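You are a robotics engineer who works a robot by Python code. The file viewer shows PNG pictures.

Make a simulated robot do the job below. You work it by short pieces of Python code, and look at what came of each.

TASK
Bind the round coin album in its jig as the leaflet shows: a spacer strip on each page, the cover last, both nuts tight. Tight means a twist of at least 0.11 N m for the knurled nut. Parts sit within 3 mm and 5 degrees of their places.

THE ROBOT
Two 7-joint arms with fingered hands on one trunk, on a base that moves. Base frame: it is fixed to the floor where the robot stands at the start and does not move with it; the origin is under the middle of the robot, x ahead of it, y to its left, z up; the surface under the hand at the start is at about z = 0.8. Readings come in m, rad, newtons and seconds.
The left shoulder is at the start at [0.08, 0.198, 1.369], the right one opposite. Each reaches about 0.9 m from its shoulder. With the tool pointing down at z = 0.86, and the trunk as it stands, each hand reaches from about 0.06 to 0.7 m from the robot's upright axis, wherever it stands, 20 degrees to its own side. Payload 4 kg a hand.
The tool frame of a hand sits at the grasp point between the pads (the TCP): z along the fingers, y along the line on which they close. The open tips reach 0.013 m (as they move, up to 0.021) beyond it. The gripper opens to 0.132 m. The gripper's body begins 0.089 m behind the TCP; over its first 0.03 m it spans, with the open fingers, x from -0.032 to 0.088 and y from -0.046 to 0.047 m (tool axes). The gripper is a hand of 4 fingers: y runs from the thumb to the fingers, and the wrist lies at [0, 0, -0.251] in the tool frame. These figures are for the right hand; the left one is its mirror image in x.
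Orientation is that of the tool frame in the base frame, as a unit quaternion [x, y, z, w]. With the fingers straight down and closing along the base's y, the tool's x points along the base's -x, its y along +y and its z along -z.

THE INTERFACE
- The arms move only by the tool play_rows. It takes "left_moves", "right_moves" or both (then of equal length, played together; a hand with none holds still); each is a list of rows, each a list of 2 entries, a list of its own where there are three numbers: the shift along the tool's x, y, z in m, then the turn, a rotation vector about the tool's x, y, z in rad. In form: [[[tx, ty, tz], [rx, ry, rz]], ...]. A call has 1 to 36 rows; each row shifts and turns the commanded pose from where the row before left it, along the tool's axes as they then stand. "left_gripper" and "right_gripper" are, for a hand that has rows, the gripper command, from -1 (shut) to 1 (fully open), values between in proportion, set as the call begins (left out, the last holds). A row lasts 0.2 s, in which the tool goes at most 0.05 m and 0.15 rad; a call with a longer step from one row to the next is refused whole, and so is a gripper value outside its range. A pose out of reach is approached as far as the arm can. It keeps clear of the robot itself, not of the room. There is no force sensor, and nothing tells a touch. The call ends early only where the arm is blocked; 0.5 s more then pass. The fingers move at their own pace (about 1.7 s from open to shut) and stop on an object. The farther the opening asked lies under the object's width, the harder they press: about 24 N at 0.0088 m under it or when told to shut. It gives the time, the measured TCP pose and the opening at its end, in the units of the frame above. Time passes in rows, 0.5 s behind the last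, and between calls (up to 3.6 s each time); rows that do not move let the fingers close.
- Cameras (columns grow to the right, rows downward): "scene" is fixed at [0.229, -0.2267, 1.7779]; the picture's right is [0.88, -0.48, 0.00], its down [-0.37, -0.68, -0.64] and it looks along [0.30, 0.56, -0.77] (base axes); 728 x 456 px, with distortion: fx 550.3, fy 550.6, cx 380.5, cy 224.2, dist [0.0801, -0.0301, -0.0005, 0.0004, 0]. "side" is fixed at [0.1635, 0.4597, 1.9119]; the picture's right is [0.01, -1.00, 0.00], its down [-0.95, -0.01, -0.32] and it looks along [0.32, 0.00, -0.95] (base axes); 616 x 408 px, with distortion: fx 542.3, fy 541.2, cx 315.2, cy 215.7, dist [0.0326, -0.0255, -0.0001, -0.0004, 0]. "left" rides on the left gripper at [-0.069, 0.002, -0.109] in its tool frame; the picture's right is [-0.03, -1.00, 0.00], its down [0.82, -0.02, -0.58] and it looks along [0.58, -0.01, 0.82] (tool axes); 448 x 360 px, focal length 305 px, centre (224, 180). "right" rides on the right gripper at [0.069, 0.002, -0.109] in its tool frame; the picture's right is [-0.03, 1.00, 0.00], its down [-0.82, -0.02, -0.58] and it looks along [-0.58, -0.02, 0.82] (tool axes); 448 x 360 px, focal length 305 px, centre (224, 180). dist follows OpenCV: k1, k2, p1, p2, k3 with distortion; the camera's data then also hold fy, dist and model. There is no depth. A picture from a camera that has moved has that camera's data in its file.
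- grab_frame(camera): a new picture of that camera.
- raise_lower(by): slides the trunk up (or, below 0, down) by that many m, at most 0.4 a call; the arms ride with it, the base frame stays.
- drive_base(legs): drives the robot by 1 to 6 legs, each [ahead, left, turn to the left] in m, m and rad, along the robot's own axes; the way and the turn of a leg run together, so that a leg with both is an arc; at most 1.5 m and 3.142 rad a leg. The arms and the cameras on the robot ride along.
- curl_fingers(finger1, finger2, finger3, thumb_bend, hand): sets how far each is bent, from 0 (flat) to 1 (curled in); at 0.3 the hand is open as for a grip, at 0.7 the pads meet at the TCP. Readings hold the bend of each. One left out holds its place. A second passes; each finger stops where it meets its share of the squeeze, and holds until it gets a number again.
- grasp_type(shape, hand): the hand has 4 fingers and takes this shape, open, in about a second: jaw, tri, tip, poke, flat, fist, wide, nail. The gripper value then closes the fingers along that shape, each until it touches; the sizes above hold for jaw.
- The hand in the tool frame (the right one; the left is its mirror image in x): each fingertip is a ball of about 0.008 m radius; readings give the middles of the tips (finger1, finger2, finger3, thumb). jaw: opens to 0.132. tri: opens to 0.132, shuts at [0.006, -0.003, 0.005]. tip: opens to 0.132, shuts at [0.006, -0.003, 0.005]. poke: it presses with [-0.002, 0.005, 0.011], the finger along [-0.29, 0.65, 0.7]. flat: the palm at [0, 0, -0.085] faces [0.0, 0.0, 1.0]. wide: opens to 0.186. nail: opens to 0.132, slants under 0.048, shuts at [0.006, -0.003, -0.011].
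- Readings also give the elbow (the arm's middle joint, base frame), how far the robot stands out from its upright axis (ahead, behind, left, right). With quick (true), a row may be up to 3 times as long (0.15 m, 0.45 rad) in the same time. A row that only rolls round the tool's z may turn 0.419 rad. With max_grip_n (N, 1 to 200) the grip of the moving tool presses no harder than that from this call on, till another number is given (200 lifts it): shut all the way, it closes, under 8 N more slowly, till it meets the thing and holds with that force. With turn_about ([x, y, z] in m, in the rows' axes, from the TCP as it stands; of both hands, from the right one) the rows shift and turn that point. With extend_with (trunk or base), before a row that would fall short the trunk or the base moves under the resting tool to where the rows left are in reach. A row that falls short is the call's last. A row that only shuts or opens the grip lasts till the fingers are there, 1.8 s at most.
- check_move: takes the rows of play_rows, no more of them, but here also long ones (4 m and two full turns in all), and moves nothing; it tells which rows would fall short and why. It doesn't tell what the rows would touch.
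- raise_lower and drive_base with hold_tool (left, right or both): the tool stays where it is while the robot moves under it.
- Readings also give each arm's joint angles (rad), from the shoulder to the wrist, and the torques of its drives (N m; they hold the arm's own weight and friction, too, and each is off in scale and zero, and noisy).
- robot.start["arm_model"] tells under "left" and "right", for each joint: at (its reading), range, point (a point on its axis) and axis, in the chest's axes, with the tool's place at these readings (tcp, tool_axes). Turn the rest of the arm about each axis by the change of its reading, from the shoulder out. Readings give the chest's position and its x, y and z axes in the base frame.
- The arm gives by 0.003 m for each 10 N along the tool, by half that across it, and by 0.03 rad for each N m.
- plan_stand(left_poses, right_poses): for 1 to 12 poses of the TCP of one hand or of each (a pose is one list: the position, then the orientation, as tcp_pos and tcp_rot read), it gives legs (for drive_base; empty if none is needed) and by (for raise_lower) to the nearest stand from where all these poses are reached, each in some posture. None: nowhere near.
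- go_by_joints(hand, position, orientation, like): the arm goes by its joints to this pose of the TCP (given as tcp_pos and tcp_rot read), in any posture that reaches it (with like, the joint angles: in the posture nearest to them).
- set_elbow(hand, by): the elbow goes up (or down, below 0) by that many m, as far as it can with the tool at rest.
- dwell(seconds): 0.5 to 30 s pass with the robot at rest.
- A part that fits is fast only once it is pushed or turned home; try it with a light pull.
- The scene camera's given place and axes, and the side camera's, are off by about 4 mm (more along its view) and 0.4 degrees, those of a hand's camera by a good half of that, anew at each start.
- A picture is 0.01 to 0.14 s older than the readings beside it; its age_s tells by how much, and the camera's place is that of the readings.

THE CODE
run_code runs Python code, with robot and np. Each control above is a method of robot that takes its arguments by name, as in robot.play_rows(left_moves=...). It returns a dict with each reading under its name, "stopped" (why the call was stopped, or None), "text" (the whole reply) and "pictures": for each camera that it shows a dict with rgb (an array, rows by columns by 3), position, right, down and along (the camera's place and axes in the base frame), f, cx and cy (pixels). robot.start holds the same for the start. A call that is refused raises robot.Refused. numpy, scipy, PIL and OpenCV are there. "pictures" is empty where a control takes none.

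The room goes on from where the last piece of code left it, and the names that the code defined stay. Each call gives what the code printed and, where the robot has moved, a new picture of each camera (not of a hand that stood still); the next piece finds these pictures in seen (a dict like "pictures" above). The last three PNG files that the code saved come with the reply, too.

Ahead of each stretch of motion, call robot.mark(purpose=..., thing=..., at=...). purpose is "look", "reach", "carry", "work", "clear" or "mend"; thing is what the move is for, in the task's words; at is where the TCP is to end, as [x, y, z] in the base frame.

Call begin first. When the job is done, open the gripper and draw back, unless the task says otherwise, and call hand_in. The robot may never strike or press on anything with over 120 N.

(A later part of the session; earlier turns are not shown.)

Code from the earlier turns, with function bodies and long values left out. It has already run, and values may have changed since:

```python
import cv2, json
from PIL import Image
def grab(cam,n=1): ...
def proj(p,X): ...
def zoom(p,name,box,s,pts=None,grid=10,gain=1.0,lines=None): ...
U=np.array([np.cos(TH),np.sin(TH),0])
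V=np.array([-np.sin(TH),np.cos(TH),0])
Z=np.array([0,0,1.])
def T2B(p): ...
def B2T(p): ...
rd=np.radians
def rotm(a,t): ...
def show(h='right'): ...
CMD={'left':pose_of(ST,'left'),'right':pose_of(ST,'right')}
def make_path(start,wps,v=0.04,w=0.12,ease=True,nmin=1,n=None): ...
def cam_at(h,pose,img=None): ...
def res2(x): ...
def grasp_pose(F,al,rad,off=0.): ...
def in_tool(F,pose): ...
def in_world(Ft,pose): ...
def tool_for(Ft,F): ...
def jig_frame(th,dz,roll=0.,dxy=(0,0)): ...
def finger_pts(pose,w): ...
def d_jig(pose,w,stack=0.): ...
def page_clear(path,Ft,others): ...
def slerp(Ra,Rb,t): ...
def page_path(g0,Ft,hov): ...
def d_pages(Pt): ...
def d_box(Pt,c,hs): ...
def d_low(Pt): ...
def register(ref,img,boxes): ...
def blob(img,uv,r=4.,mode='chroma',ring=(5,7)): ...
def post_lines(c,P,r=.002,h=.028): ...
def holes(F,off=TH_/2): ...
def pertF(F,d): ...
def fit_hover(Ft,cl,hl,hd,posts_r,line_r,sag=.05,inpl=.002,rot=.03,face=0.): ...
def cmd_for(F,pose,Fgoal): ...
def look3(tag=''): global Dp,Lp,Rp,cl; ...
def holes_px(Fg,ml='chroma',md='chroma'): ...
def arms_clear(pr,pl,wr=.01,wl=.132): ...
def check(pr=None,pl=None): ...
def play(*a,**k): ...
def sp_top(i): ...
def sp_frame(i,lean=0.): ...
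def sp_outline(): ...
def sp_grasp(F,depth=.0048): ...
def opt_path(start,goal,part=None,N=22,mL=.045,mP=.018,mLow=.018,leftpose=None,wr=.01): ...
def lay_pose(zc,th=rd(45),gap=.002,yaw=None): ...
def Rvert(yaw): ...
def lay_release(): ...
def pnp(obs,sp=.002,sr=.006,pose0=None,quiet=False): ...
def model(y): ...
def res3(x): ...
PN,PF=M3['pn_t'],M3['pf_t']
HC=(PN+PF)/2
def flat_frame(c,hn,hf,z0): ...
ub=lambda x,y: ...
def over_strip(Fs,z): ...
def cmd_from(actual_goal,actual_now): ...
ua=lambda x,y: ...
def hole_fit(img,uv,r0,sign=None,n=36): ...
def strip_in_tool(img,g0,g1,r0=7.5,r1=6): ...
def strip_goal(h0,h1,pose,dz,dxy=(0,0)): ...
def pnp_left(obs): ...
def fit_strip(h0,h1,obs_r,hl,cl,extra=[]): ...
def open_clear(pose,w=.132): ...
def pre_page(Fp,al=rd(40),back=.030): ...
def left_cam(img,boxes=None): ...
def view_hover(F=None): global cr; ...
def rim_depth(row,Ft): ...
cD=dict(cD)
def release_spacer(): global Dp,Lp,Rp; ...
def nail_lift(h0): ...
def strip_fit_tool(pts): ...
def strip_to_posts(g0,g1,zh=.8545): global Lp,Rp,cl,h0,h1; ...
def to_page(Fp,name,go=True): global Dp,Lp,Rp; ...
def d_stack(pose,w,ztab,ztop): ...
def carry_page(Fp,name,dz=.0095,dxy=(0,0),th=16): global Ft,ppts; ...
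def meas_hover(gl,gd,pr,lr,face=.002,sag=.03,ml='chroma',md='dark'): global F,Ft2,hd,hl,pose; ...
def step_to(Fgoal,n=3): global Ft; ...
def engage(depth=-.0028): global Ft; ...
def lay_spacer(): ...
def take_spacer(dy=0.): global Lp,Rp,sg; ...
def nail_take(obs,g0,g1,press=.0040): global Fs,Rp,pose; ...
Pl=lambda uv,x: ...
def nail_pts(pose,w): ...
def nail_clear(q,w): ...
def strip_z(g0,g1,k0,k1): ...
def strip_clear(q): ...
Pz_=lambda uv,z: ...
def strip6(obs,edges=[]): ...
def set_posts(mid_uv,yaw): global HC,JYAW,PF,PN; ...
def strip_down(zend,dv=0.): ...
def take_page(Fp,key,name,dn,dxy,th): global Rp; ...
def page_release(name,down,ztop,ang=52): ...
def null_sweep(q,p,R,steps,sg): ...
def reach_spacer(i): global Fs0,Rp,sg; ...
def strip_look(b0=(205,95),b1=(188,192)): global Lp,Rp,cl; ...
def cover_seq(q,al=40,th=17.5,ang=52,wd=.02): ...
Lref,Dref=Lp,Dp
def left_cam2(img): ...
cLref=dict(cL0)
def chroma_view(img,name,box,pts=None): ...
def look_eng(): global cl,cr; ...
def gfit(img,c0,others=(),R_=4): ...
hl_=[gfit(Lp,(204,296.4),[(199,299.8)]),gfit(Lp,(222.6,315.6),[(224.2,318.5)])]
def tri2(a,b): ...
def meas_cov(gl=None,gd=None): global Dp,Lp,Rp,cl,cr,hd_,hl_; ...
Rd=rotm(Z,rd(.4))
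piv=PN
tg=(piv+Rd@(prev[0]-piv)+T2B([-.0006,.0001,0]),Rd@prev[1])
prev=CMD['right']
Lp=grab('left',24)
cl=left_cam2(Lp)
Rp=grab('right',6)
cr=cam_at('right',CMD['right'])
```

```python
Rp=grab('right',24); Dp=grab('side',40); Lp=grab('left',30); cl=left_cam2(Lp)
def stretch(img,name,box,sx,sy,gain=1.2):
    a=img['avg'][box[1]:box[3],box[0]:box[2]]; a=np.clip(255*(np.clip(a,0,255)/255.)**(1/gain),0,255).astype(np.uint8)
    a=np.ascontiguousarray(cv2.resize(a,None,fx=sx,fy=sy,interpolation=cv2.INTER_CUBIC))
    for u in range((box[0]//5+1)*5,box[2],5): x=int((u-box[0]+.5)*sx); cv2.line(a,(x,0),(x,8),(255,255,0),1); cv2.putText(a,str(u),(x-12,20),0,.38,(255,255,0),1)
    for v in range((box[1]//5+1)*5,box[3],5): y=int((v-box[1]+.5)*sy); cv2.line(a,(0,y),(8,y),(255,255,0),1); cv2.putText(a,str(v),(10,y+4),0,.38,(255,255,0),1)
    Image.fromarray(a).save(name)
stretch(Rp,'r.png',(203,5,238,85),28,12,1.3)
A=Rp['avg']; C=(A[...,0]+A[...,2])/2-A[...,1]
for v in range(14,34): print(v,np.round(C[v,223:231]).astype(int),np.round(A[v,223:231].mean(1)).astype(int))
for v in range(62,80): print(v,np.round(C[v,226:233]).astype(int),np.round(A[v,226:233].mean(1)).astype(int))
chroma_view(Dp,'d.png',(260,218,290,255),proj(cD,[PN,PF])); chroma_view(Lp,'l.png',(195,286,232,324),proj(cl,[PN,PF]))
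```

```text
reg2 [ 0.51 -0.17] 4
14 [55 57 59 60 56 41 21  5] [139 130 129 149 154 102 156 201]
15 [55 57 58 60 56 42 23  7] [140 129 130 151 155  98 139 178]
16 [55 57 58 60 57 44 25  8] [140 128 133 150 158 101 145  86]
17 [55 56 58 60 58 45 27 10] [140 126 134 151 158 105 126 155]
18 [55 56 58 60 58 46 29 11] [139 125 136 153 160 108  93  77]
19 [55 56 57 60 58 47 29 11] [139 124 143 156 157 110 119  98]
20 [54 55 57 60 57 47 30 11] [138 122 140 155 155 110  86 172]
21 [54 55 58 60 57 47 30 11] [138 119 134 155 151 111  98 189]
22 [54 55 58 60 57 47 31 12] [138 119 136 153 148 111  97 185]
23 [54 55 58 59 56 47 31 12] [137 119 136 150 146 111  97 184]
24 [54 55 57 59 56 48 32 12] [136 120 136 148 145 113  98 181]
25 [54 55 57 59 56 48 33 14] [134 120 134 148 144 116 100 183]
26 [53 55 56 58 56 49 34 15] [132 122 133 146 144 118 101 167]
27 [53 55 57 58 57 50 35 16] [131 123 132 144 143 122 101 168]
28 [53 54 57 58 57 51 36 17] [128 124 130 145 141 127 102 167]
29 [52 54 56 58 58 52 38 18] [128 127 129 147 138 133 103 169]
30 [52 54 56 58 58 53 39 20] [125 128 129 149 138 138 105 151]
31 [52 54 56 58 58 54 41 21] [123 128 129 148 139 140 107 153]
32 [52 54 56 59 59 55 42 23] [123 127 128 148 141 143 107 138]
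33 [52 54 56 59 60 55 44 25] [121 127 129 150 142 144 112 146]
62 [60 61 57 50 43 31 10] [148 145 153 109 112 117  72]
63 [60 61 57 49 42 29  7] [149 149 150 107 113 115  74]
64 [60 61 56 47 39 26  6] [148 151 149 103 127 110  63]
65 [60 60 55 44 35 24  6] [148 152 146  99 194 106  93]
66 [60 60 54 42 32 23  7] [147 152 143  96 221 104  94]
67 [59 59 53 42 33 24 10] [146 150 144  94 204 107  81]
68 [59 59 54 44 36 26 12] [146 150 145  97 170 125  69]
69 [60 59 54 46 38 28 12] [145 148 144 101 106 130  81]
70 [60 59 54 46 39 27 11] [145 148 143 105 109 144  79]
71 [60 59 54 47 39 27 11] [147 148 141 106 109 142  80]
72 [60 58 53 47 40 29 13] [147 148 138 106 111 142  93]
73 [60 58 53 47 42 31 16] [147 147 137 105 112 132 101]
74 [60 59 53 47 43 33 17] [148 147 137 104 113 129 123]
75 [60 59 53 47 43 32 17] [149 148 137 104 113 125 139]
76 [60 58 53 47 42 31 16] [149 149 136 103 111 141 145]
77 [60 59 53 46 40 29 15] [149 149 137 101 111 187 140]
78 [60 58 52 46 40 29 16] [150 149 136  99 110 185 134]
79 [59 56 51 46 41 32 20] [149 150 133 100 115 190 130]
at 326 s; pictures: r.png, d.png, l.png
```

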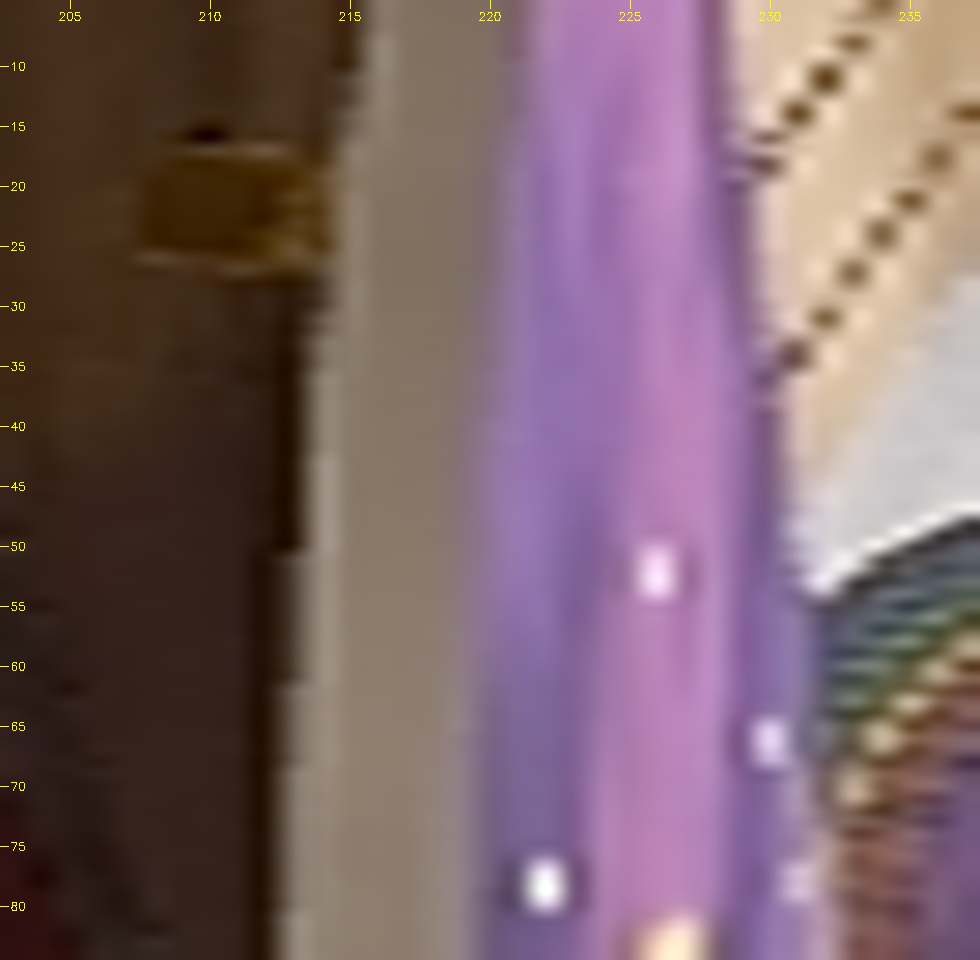

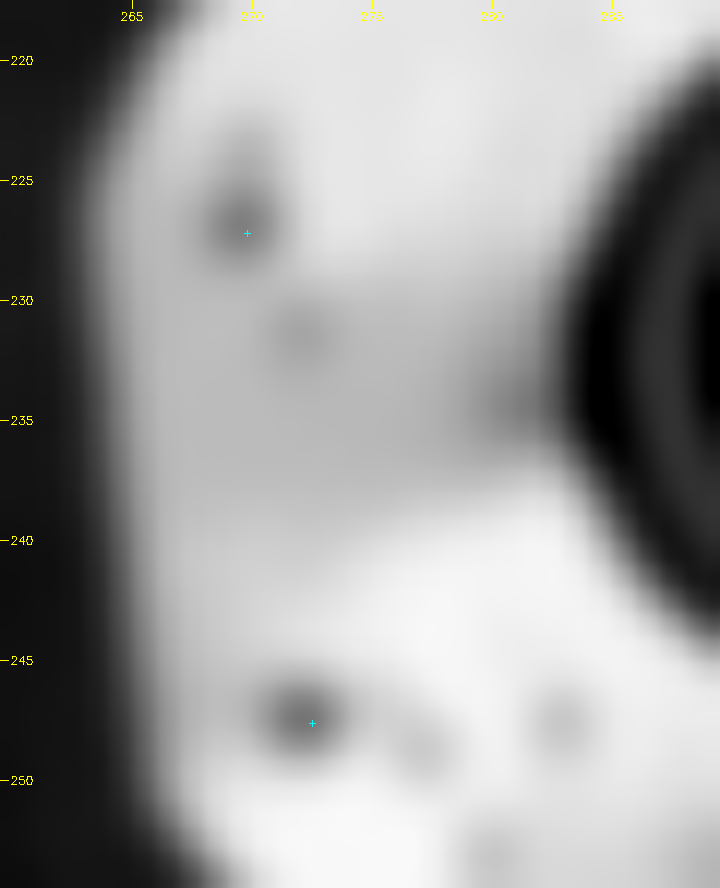

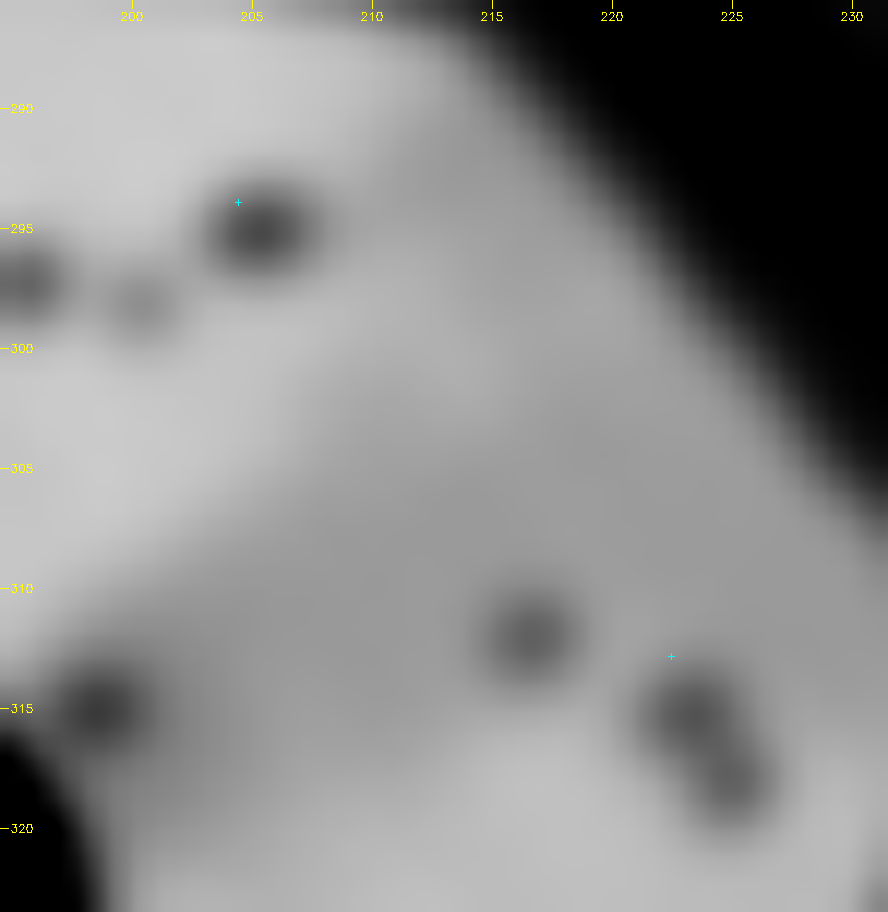

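```python
H0=dict(R=Rp,L=Lp,D=Dp)
def diffs(H0):
    global Rp,Lp,Dp,cl,cr
    Rp=grab('right',10); Dp=grab('side',30); Lp=grab('left',24); cl=left_cam2(Lp); cr=cam_at('right',CMD['right'])
    bg=np.median(register(H0['L'],Lp,[(150,228,215,255),(245,275,265,310),(268,300,290,320)])[:,:2],0)
    l=register(H0['L'],Lp,[(184,290,209,305),(212,307,229,323)]); d=register(H0['D'],Dp,[(269,243,286,256),(266,220,276,236)])
    for i in(0,1):
        J=np.array([np.r_[proj(cl,(PN,PF)[i]+.001*a)[0]-proj(cl,(PN,PF)[i])[0],proj(cD,(PN,PF)[i]+.001*a)[0]-proj(cD,(PN,PF)[i])[0]] for a in(U,V,Z)]).T
        y=np.r_[l[i,:2]-bg,d[i,:2]]; x=np.linalg.lstsq(J,y,rcond=None)[0]; print('moved',np.round(x,2),'px',np.round(y,2),'res',np.round(J@x-y,2))
    zoom(Lp,'l.png',(185,275,240,325),16,grid=5,gain=1.4,pts=proj(cl,[PN,PF])); zoom(Rp,'r.png',(180,0,250,100),9,grid=5,gain=1.3,lines=post_lines(cr,PN)[:1]+post_lines(cr,PF)[:1]); show()
prev=CMD['right']
play(right=[(prev[0]+T2B([-k,0,0]),prev[1]) for k in(.0004,.0009)])
diffs(H0)
```

```text
right n 2 err mm [0.5 0.5 0.2] mrad [-1. -6. -1.] w 0.0004 q [-0.096, -0.686, 0.382, 1.566, 1.854, -0.354, -1.946] t 326.4
reg2 [ 0.31 -0.1 ] 4
moved [-0.52  0.17  0.25] px [-0.18 -0.1  -0.08  0.2 ] res [0.03 0.01 0.04 0.03]
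moved [-0.39 -0.03  0.34] px [-0.23  0.1  -0.01  0.1 ] res [0.03 0.01 0.05 0.03]
right t 326.4 tcp [0.543  0.3453 0.8745] z [ 0.713  0.662 -0.231] x [-0.7    0.69  -0.182] w 0.0004 q [-0.096, -0.686, 0.382, 1.566, 1.854, -0.354, -1.946]
at 326 s; pictures: scene, side, l.png, r.png
```

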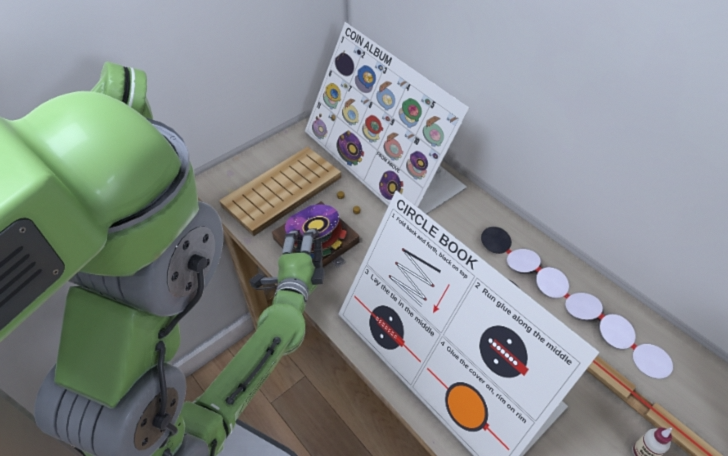

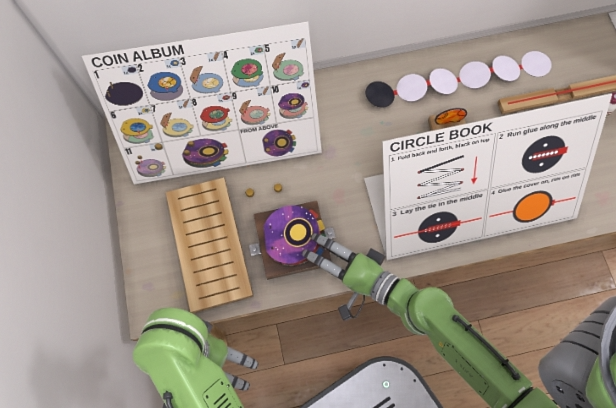

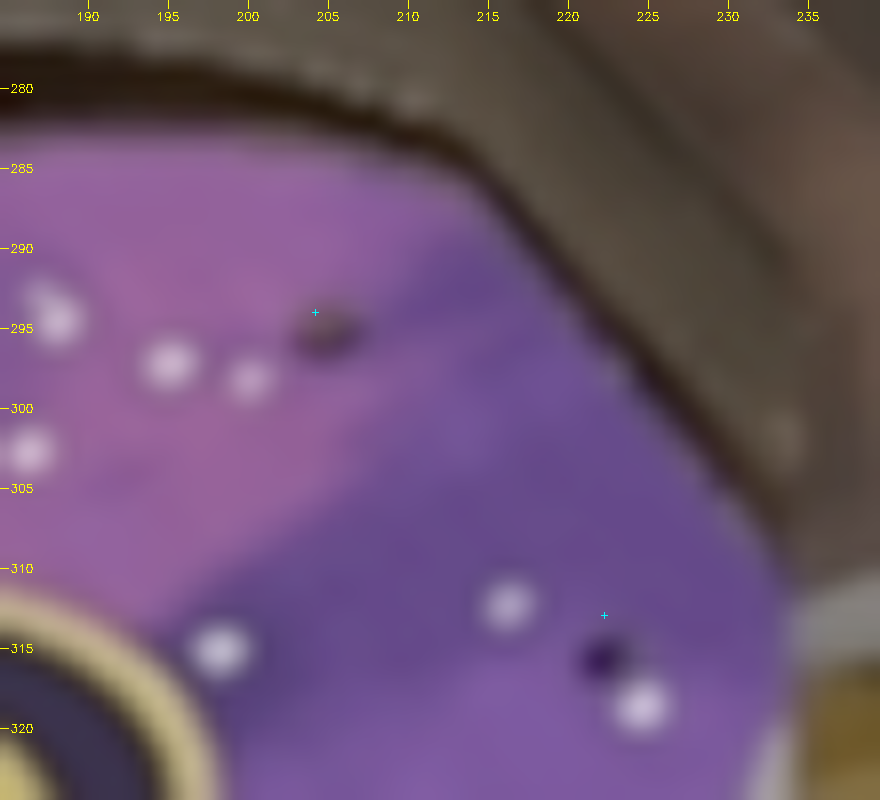

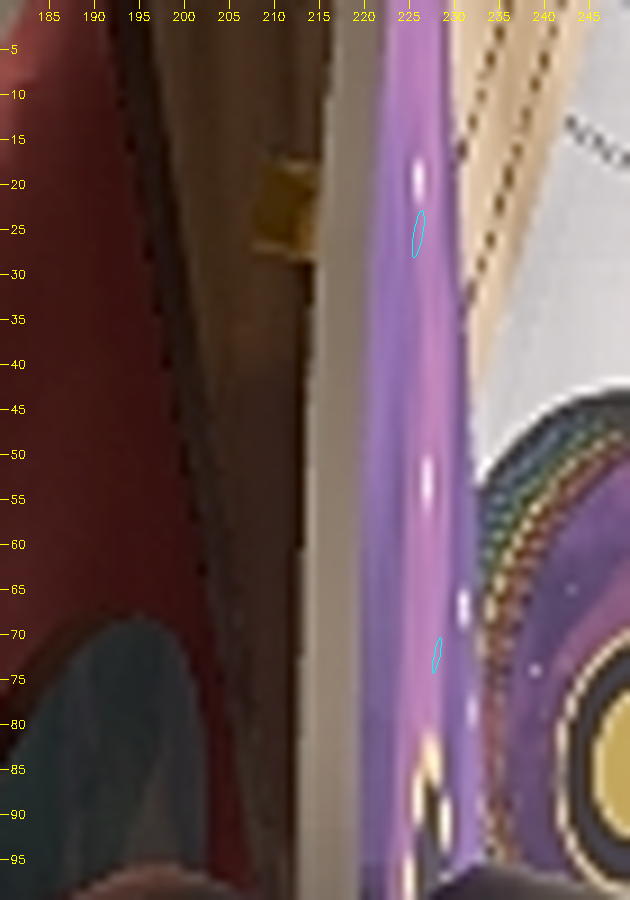

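```python
def goldmap(img): A=img['avg']; return (A[...,1]-A[...,2])/(A.mean(2)+20)*100-.6*(A[...,0]-A[...,1])/(A.mean(2)+20)*100
def gview(img,name,box,pts):
    g=goldmap(img); b=np.median(g[box[1]:box[3],box[0]:box[2]]); P=dict(img); P['rgb']=np.repeat(np.clip((g-b)*8+40,0,255).astype(np.uint8)[...,None],3,2); zoom(P,name,box,24,grid=5,pts=pts)
pp=[PN,PF,PN-.0108*Z,PF-.0108*Z]
gview(Lref,'a.png',(195,280,232,320),proj(cLref,pp)); gview(Dref,'b.png',(262,220,282,255),proj(cD,pp))
for img,c in((Lref,cLref),(Dref,cD)):
    A=img['avg']; g=(A[...,1]-A[...,2])-.6*(A[...,0]-A[...,1])
    for P in(PN,PF):
        m=proj(c,P-.0054*Z)[0]; x0_,y0_=int(m[0])-8,int(m[1])-9; yy,xx=np.mgrid[y0_:y0_+20,x0_:x0_+18]; Gm=g[y0_:y0_+20,x0_:x0_+18]
        ry=7 if c is cLref else 4; d=np.hypot((xx-m[0])/4.2,(yy-m[1])/ry); w=np.clip(Gm-np.median(Gm[(d>1)&(d<1.25)]),0,None)*(d<1); w=np.clip(w-.15*w.max(),0,None)
        print(np.round(m,2),np.round([(w*xx).sum()/w.sum(),(w*yy).sum()/w.sum()]-m,2))
Lc=Lp; Dc_=Dp
def cen(img,c0,r=3.2):
    A=img['avg']; C=(A[...,0]+A[...,2])/2-A[...,1]; return C
hl_=[gfit(Lp,(204.9,295.1),[],3),gfit(Lp,(222.9,315.5),[(224.6,318.6)])]; hd_=[gfit(Dp,(272.1,247.6),[],3),gfit(Dp,(269.65,226.9),[(269.9,223.7)],3)]
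for a,b,P in zip(hl_,hd_,(PN,PF)): print('left d',np.round(a-proj(cl,P)[0],2),'side d',np.round(b-proj(cD,P)[0],2),np.round(B2T(tri2(a,b)[0]-P)*1e3,2))
```

```text
[204.16 290.04] [-0.28  1.86]
[221.99 309.  ] [-0.14  1.93]
[272.71 248.34] [ 0.77 -0.96]
[270.   228.02] [ 0.31 -0.98]
[  0.66 205.17 295.15   1.76] rms 1.8
[  0.48 223.21 315.64   1.72   0.47 224.62 318.78   1.45] rms 0.6
[  0.47 272.01 247.57   1.38] rms 2.1
[  0.37 269.62 226.88   1.36   0.14 269.97 223.82   1.11] rms 0.5
left d [0.94 1.15] side d [-0.5  -0.08] [0.18 1.16 1.79]
left d [0.93 2.69] side d [-0.18 -0.36] [0.34 0.79 3.53]
at 326 s; pictures: a.png, b.png
```

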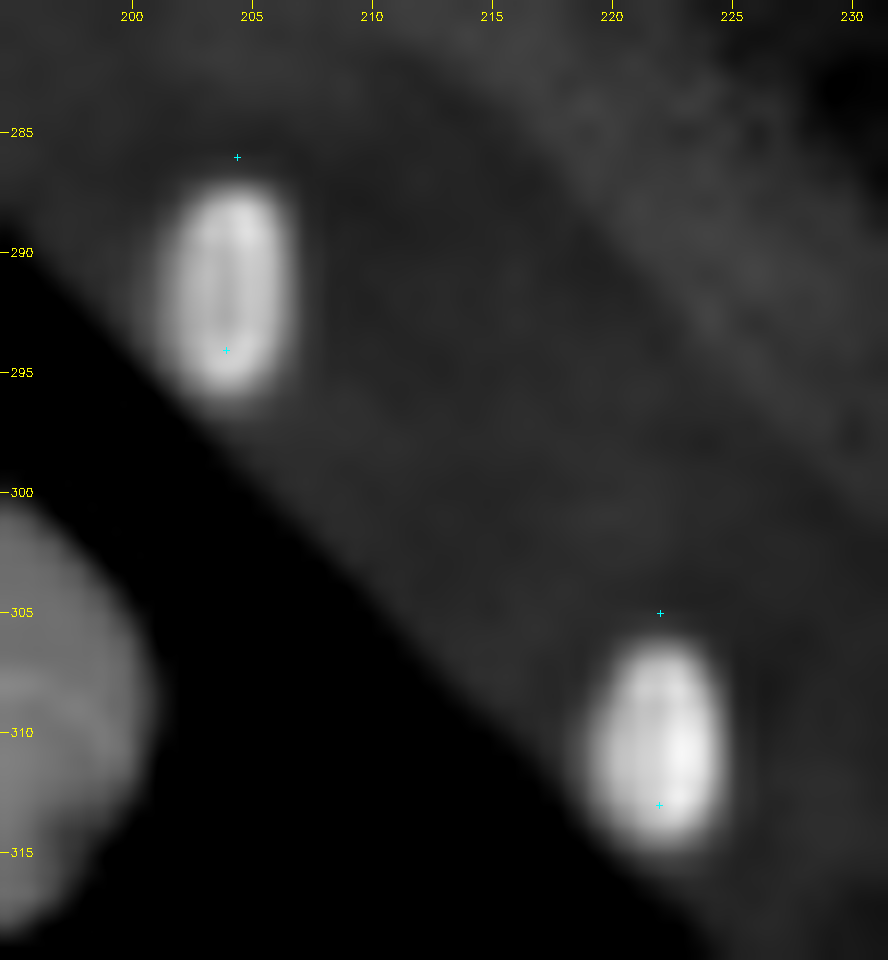

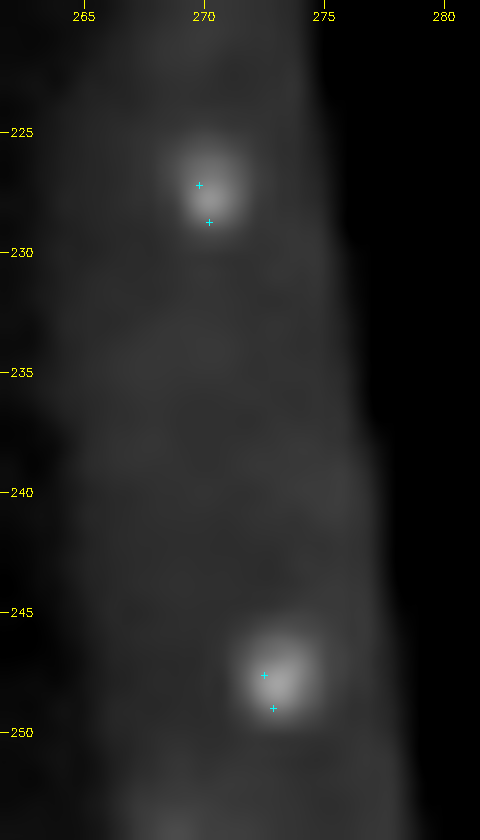

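```python
Rp=grab('right',24)
def wcen(img,c,r=2.6,sg=1):
    A=img['avg'][...,1]; c=np.array(c,float)
    for it in range(3):
        x0_,y0_=int(round(c[0]))-5,int(round(c[1]))-5; yy,xx=np.mgrid[y0_:y0_+11,x0_:x0_+11]; P=A[y0_:y0_+11,x0_:x0_+11]; d=np.hypot(xx-c[0],yy-c[1])
        w=np.clip(P-np.median(P[(d>r)&(d<r+1.5)]),0,None)*np.clip(r+.5-d,0,1); w=np.clip(w-.3*w.max(),0,None); c=np.array([(w*xx).sum(),(w*yy).sum()])/w.sum()
    return c
SL=[wcen(Lp,c) for c in[(200.2,298.2),(195.2,297.3),(188.2,294.6),(186.4,302.7),(198.2,315),(216.3,312.3),(224.6,318.6)]]
SD=[wcen(Dp,c,1.8) for c in[(275,247),(277.3,248.8),(280.2,252.7),(283,247.6),(281,234.5),(272,231.5),(269.8,223.8)]]
XS=[]
for a,b in zip(SL,SD):
    X,r=tri2(a,b); XS.append(X); print(np.round(a,2),np.round(b,2),np.round(B2T(X-HC)*1e3,1),np.round(r,2),'right',np.round(proj(cr,X)[0],1))
HX=[tri2(a,b)[0] for a,b in zip(hl_,hd_)]; print('holes right',np.round(proj(cr,HX),1),'post base/tip',np.round(proj(cr,[PN-.009*Z,PN-.006*Z,PN]),1))
stretch(Rp,'r.png',(203,5,238,95),28,11,1.3); zoom(Dp,'d.png',(260,215,295,260),20,grid=5,pts=SD)
```

```text
[200.13 298.3 ] [275.58 247.08] [-22.3  -3.8   3.7] [-0.29 -0.09 -0.44 -0.3 ] right [229.6  35.4]
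[195.15 297.27] [277.02 248.99] [-27.8  -6.4   4.6] [-0.04 -0.01 -0.07 -0.05] right [229.4  33.5]
[188.01 294.36] [279.84 253.27] [-37.4  -9.6   5.1] [-0.22 -0.08 -0.34 -0.25] right [227.7  27. ]
[186.34 302.79] [282.9  247.72] [-28.6 -18.2   7.7] [-0.15 -0.05 -0.23 -0.17] right [228.9  54.3]
[198.27 315.15] [281.22 234.87] [ -1.7 -20.7   8.5] [-0.15 -0.05 -0.22 -0.15] right [231.1  83.8]
[216.3  312.36] [272.   231.46] [11.3 -3.8  3.9] [-0.22 -0.06 -0.32 -0.2 ] right [232.2  68.2]
[224.73 318.69] [269.76 223.78] [28.4 -2.8  3.8] [-0.21 -0.05 -0.31 -0.17] right [233.3  79.6]
holes right [[229.7  24.5]
 [233.3  72.7]] post base/tip [[210.2  22. ]
 [215.5  23.2]
 [226.   25.5]]
at 326 s; pictures: r.png, d.png
```

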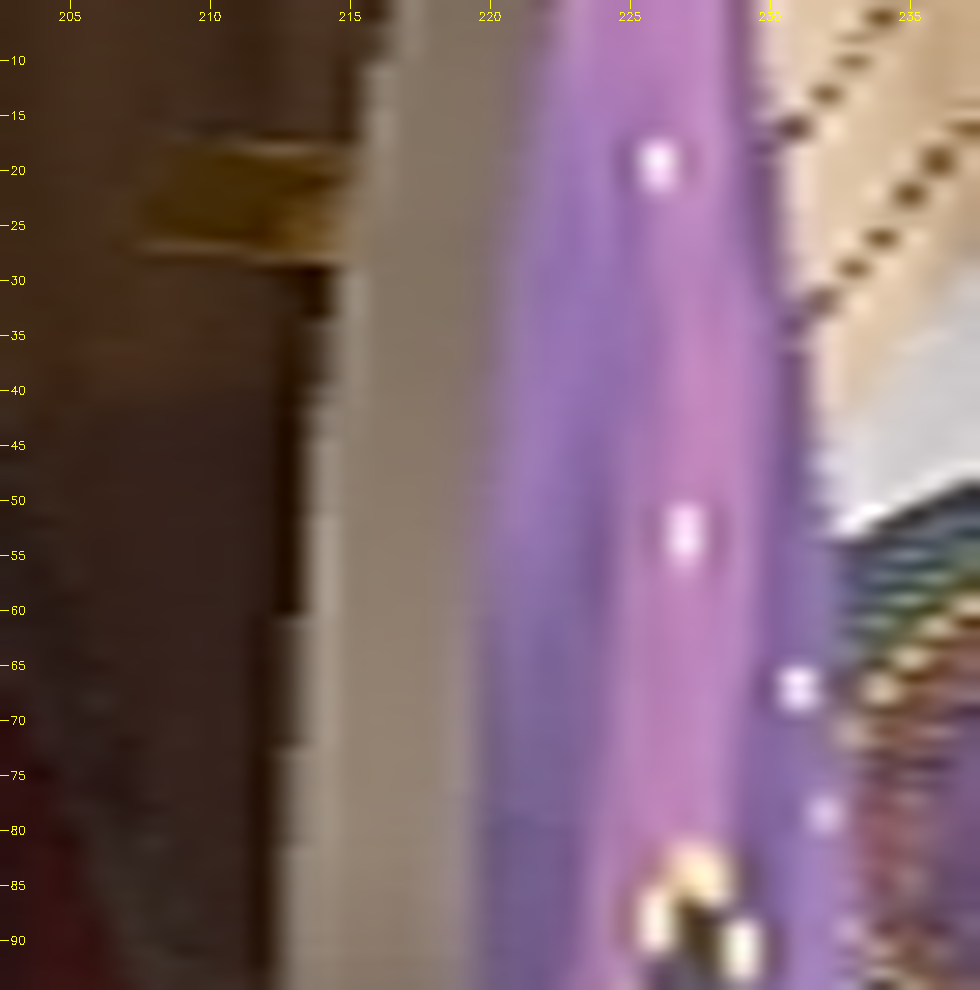

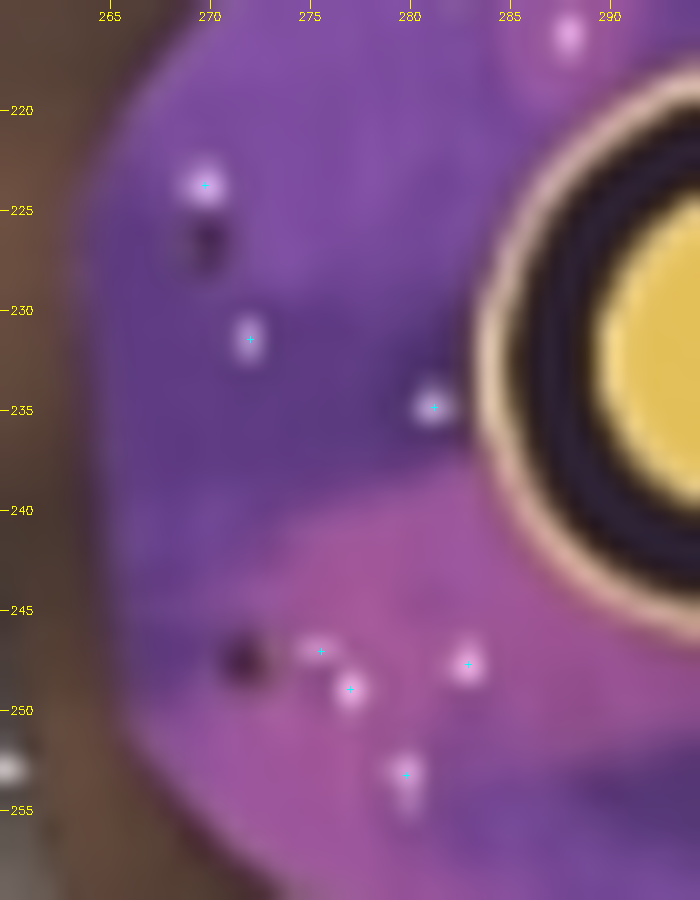

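```python
H1=dict(R=Rp,L=Lp,D=Dp)
prev=CMD['right']
play(right=[(prev[0]+T2B([.0005*k,-.0010*k,0]),prev[1]) for k in(.5,1)])
diffs(H1)
```

```text
right n 2 err mm [-0.4 -0.2  0.1] mrad [-1. -6. -1.] w 0.0004 q [-0.093, -0.686, 0.382, 1.566, 1.854, -0.36, -1.944] t 327.0
reg2 [ 0.3 -0.1] 4
moved [-0.6  -0.27  0.15] px [-0.52 -0.08  0.14  0.2 ] res [0.03 0.01 0.05 0.03]
moved [-0.58  0.06  0.33] px [-0.26  0.   -0.04  0.19] res [0.04 0.01 0.06 0.03]
right t 327.0 tcp [0.5426 0.3437 0.8744] z [ 0.713  0.662 -0.231] x [-0.7    0.69  -0.182] w 0.0004 q [-0.093, -0.686, 0.382, 1.566, 1.854, -0.36, -1.944]
at 327 s; pictures: scene, side, l.png, r.png
```

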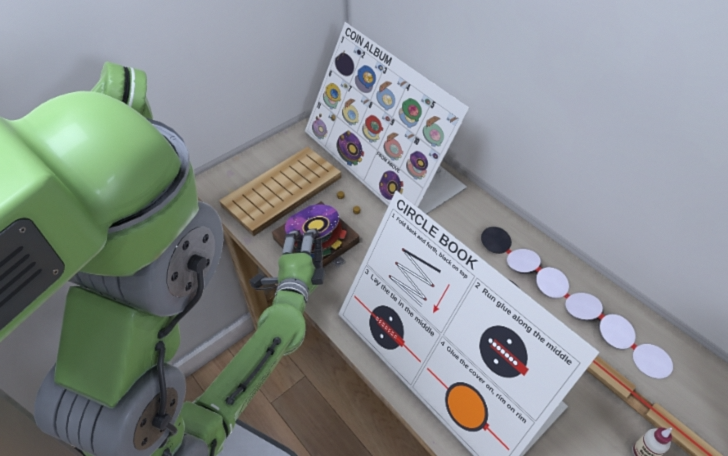

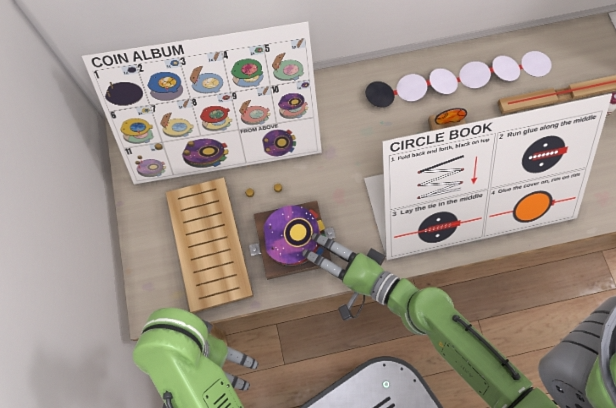

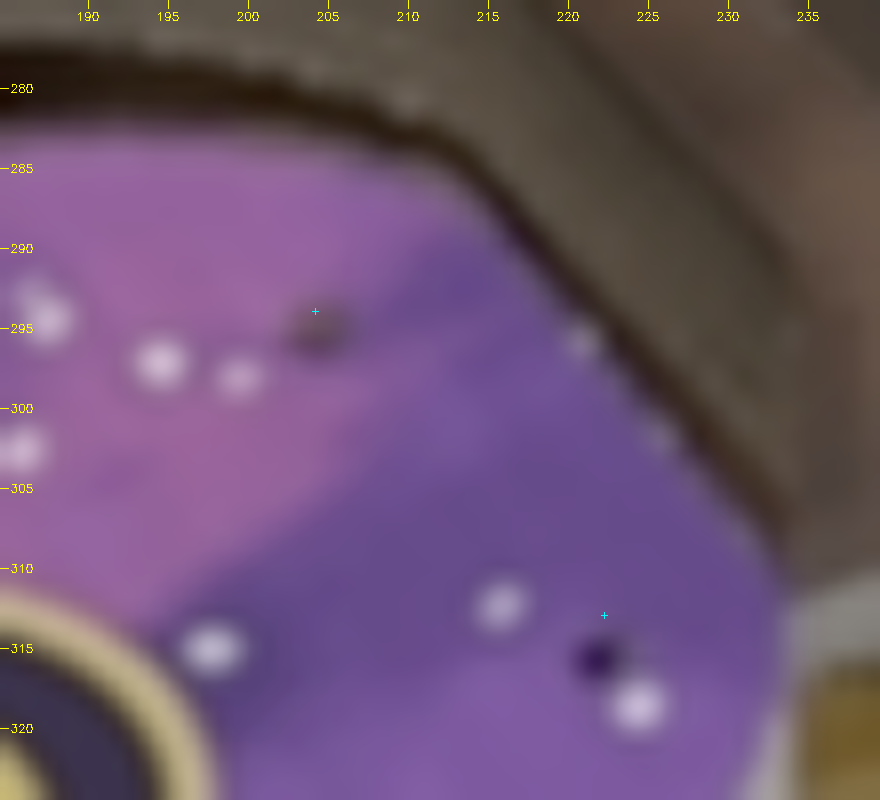

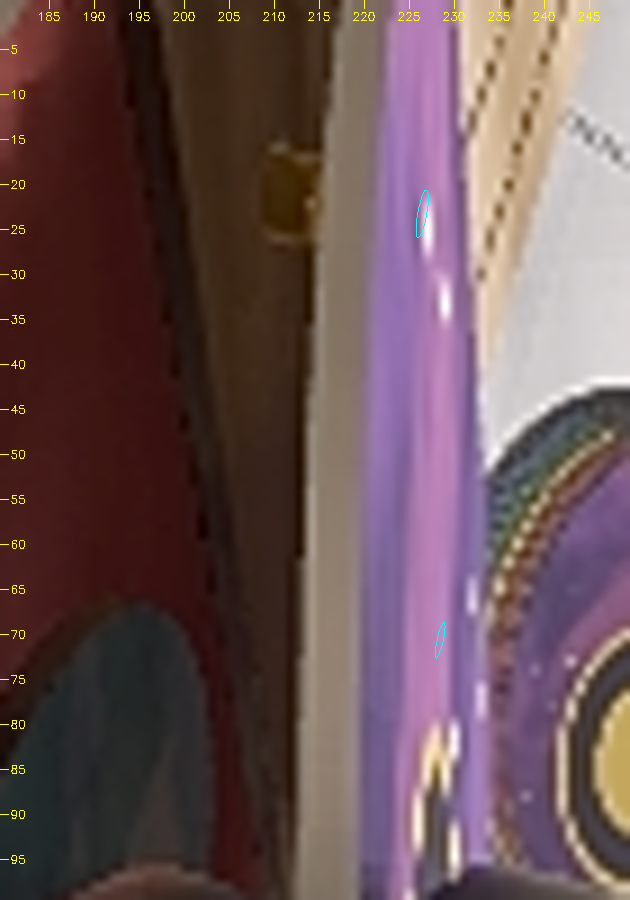

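```python
H2=dict(R=Rp,L=Lp,D=Dp)
prev=CMD['right']
play(right=[(prev[0]+T2B([.0014*k,-.0010*k,0]),prev[1]) for k in(.5,1)])
diffs(H1); print(np.round(register(Lref,Lp,[(168,260,212,274),(150,228,215,255)]),2))
```

```text
right n 2 err mm [0.6 0.5 0.3] mrad [-2. -2.  1.] w 0.0004 q [-0.082, -0.686, 0.387, 1.56, 1.845, -0.372, -1.932] t 327.7
reg2 [ 0.26 -0.08] 4
moved [-0.17 -1.15 -0.2 ] px [-0.87  0.11  0.61 -0.  ] res [-0.02 -0.01 -0.03 -0.02]
moved [-0.08 -0.24 -0.5 ] px [-0.2  -0.35  0.14  0.08] res [0. 0. 0. 0.]
right t 327.7 tcp [0.545  0.3434 0.8746] z [ 0.711  0.663 -0.235] x [-0.702  0.689 -0.18 ] w 0.0004 q [-0.082, -0.686, 0.387, 1.56, 1.845, -0.372, -1.932]
[[ 0.24 -0.25  0.52]
 [ 0.34  0.03  0.11]]
at 328 s; pictures: scene, side, l.png, r.png
```

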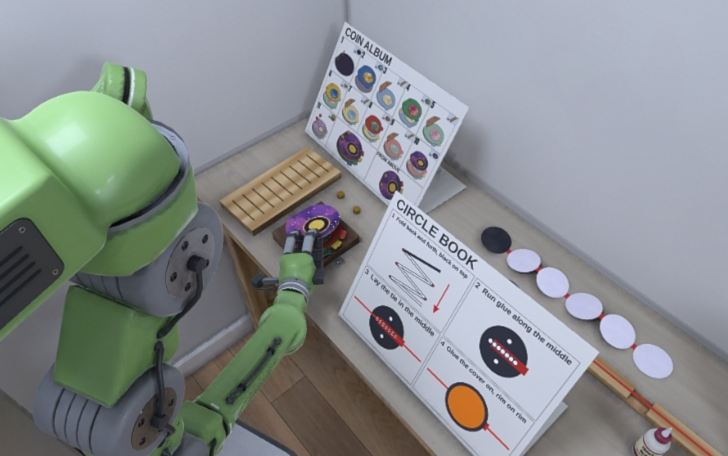

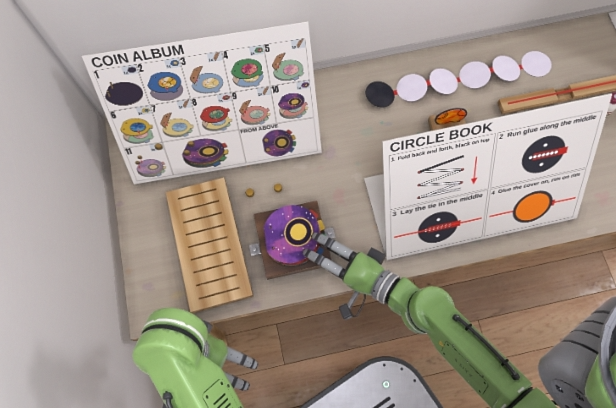

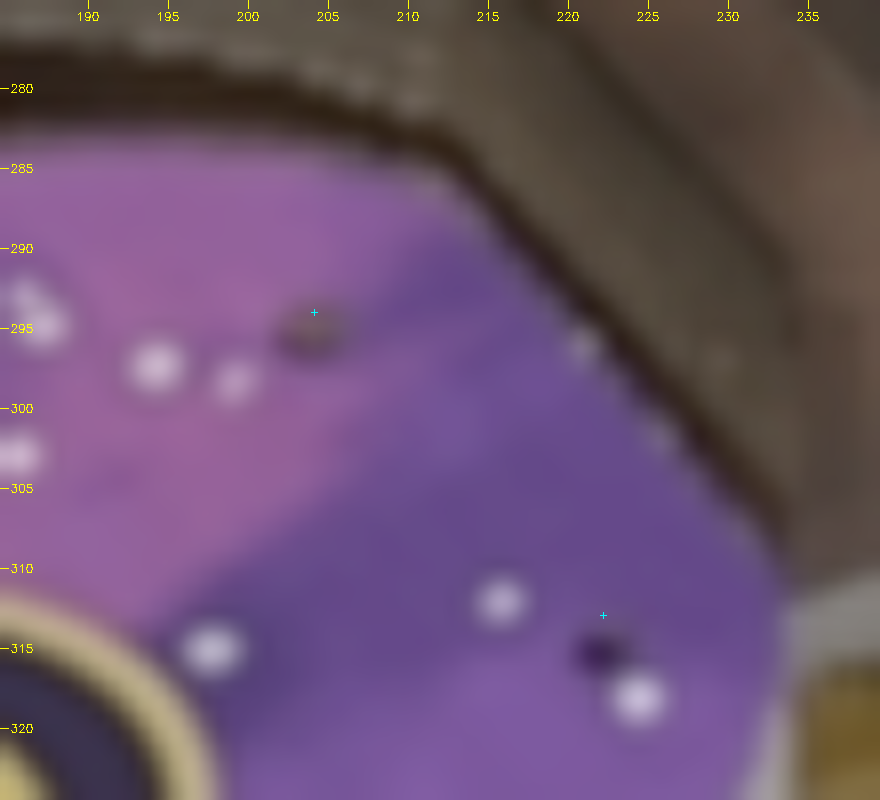

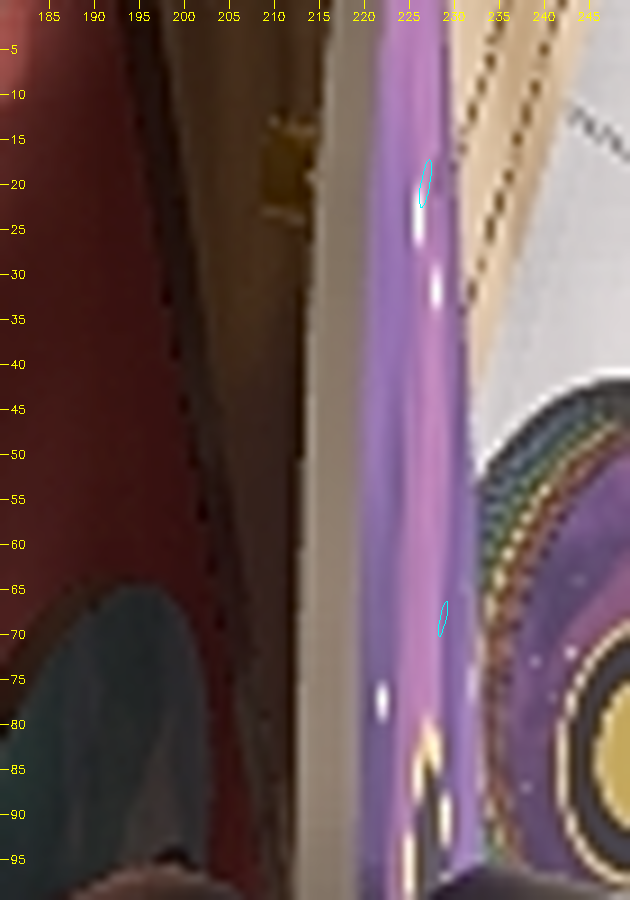

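```python
H3=dict(R=Rp,L=Lp,D=Dp)
prev=CMD['right']
play(right=[(prev[0]+T2B([.0004,-.0002,-k]),prev[1]) for k in(.0003,.0011,.002)])
diffs(H3)
```

```text
right n 3 err mm [-0.3  0.5  1.4] mrad [-2. -2.  1.] w 0.0004 q [-0.08, -0.681, 0.379, 1.56, 1.854, -0.374, -1.941] t 328.6
reg2 [ 0.28 -0.12] 4
moved [ 0.25  0.05 -1.12] px [ 0.22 -0.76  0.01  0.04] res [-0.01 -0.   -0.01 -0.01]
moved [ 0.06  0.01 -0.83] px [ 0.   -0.62 -0.03  0.07] res [0.03 0.01 0.05 0.03]
right t 328.6 tcp [0.5445 0.3431 0.8737] z [ 0.711  0.663 -0.235] x [-0.702  0.689 -0.18 ] w 0.0004 q [-0.08, -0.681, 0.379, 1.56, 1.854, -0.374, -1.941]
at 329 s; pictures: scene, side, l.png, r.png
```

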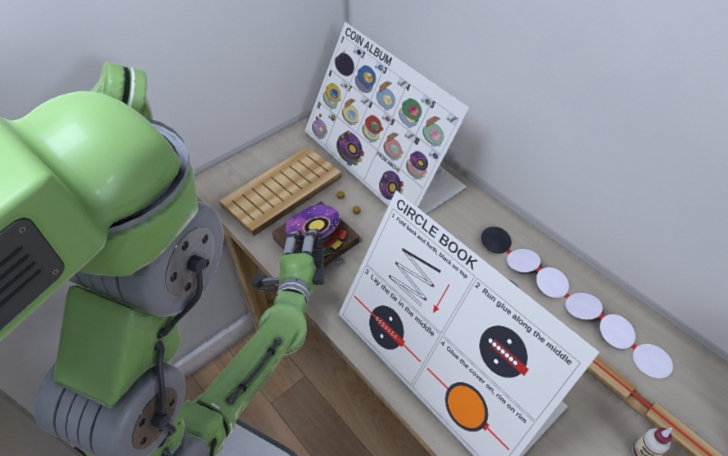

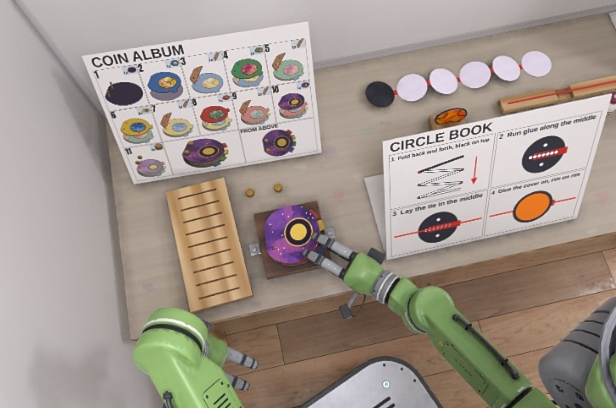

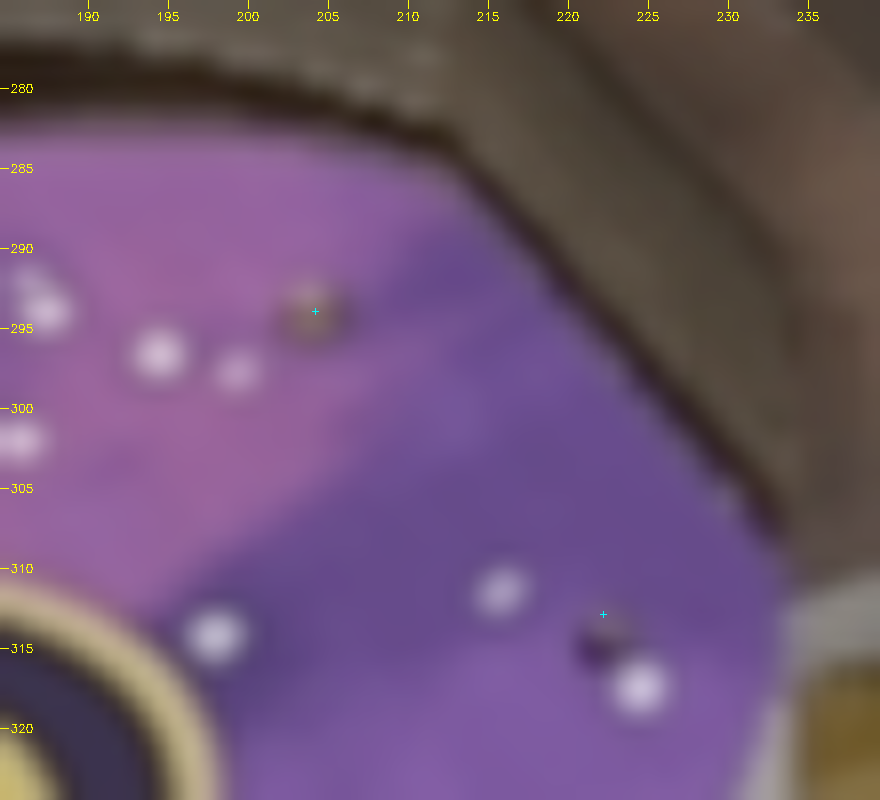

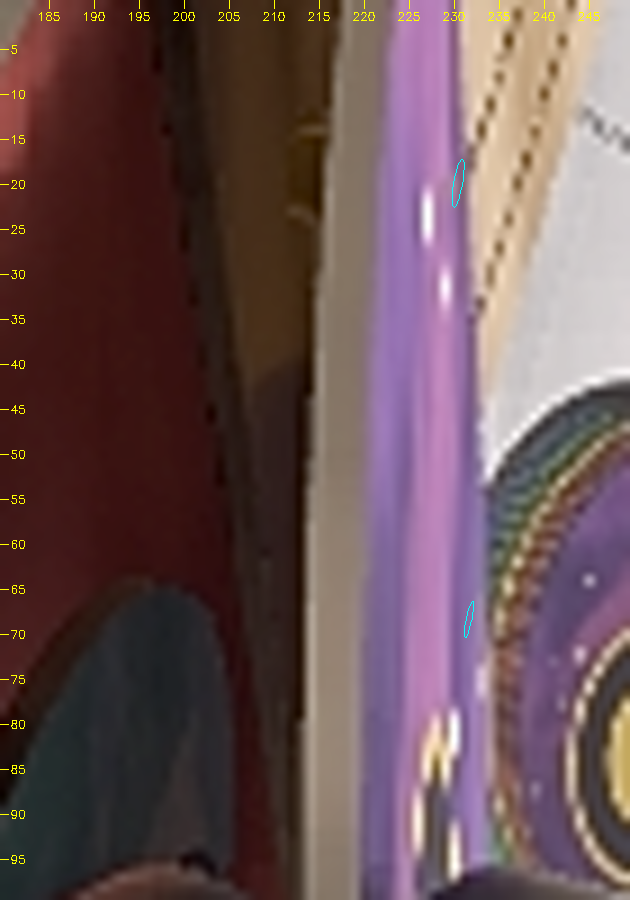

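```python
H4=dict(R=Rp,L=Lp,D=Dp)
def pitch(prev,a,shift=(0,0,0)):
    p,R=prev; pin=p+.005*R[:,2]; Rd=rotm(R[:,0],a)
    d=pin+Rd@(HC-pin)-HC
    if d[2]>0: Rd=Rd.T; d=pin+Rd@(HC-pin)-HC
    print('holes go',np.round(B2T(d)*1e3,1))
    return pin+Rd@(p-pin)-d*[1,1,0]+T2B(shift),Rd@R
prev=CMD['right']; tg=pitch(prev,rd(2.0),(.0002,-.0004,0))
print([round(d_stack(q,w,.834,.8425),4) for q in(prev,tg) for w in(.001,.006,.009)])
play(right=make_path(prev,[tg],n=3))
diffs(H4)
```

```text
holes go [ 0.  -0.7 -2.8]
[np.float64(0.0037), np.float64(0.0019), np.float64(0.0009), np.float64(0.0042), np.float64(0.0024), np.float64(0.0015)]
right n 3 err mm [ 0.6 -0.9  2.3] mrad [ 1. -5.  1.] w 0.0004 q [-0.094, -0.726, 0.461, 1.536, 1.728, -0.339, -1.833] t 329.5
reg2 [ 0.27 -0.09] 4
moved [ 0.1  -0.16 -0.37] px [-0.05 -0.2   0.07 -0.03] res [0.01 0.   0.01 0.01]
moved [-0.01 -0.   -1.03] px [ 0.02 -0.78  0.09  0.18] res [-0.03 -0.01 -0.04 -0.02]
right t 329.5 tcp [0.5456 0.3421 0.8748] z [ 0.71   0.653 -0.265] x [-0.701  0.69  -0.18 ] w 0.0004 q [-0.094, -0.726, 0.461, 1.536, 1.728, -0.339, -1.833]
at 330 s; pictures: scene, side, l.png, r.png
```

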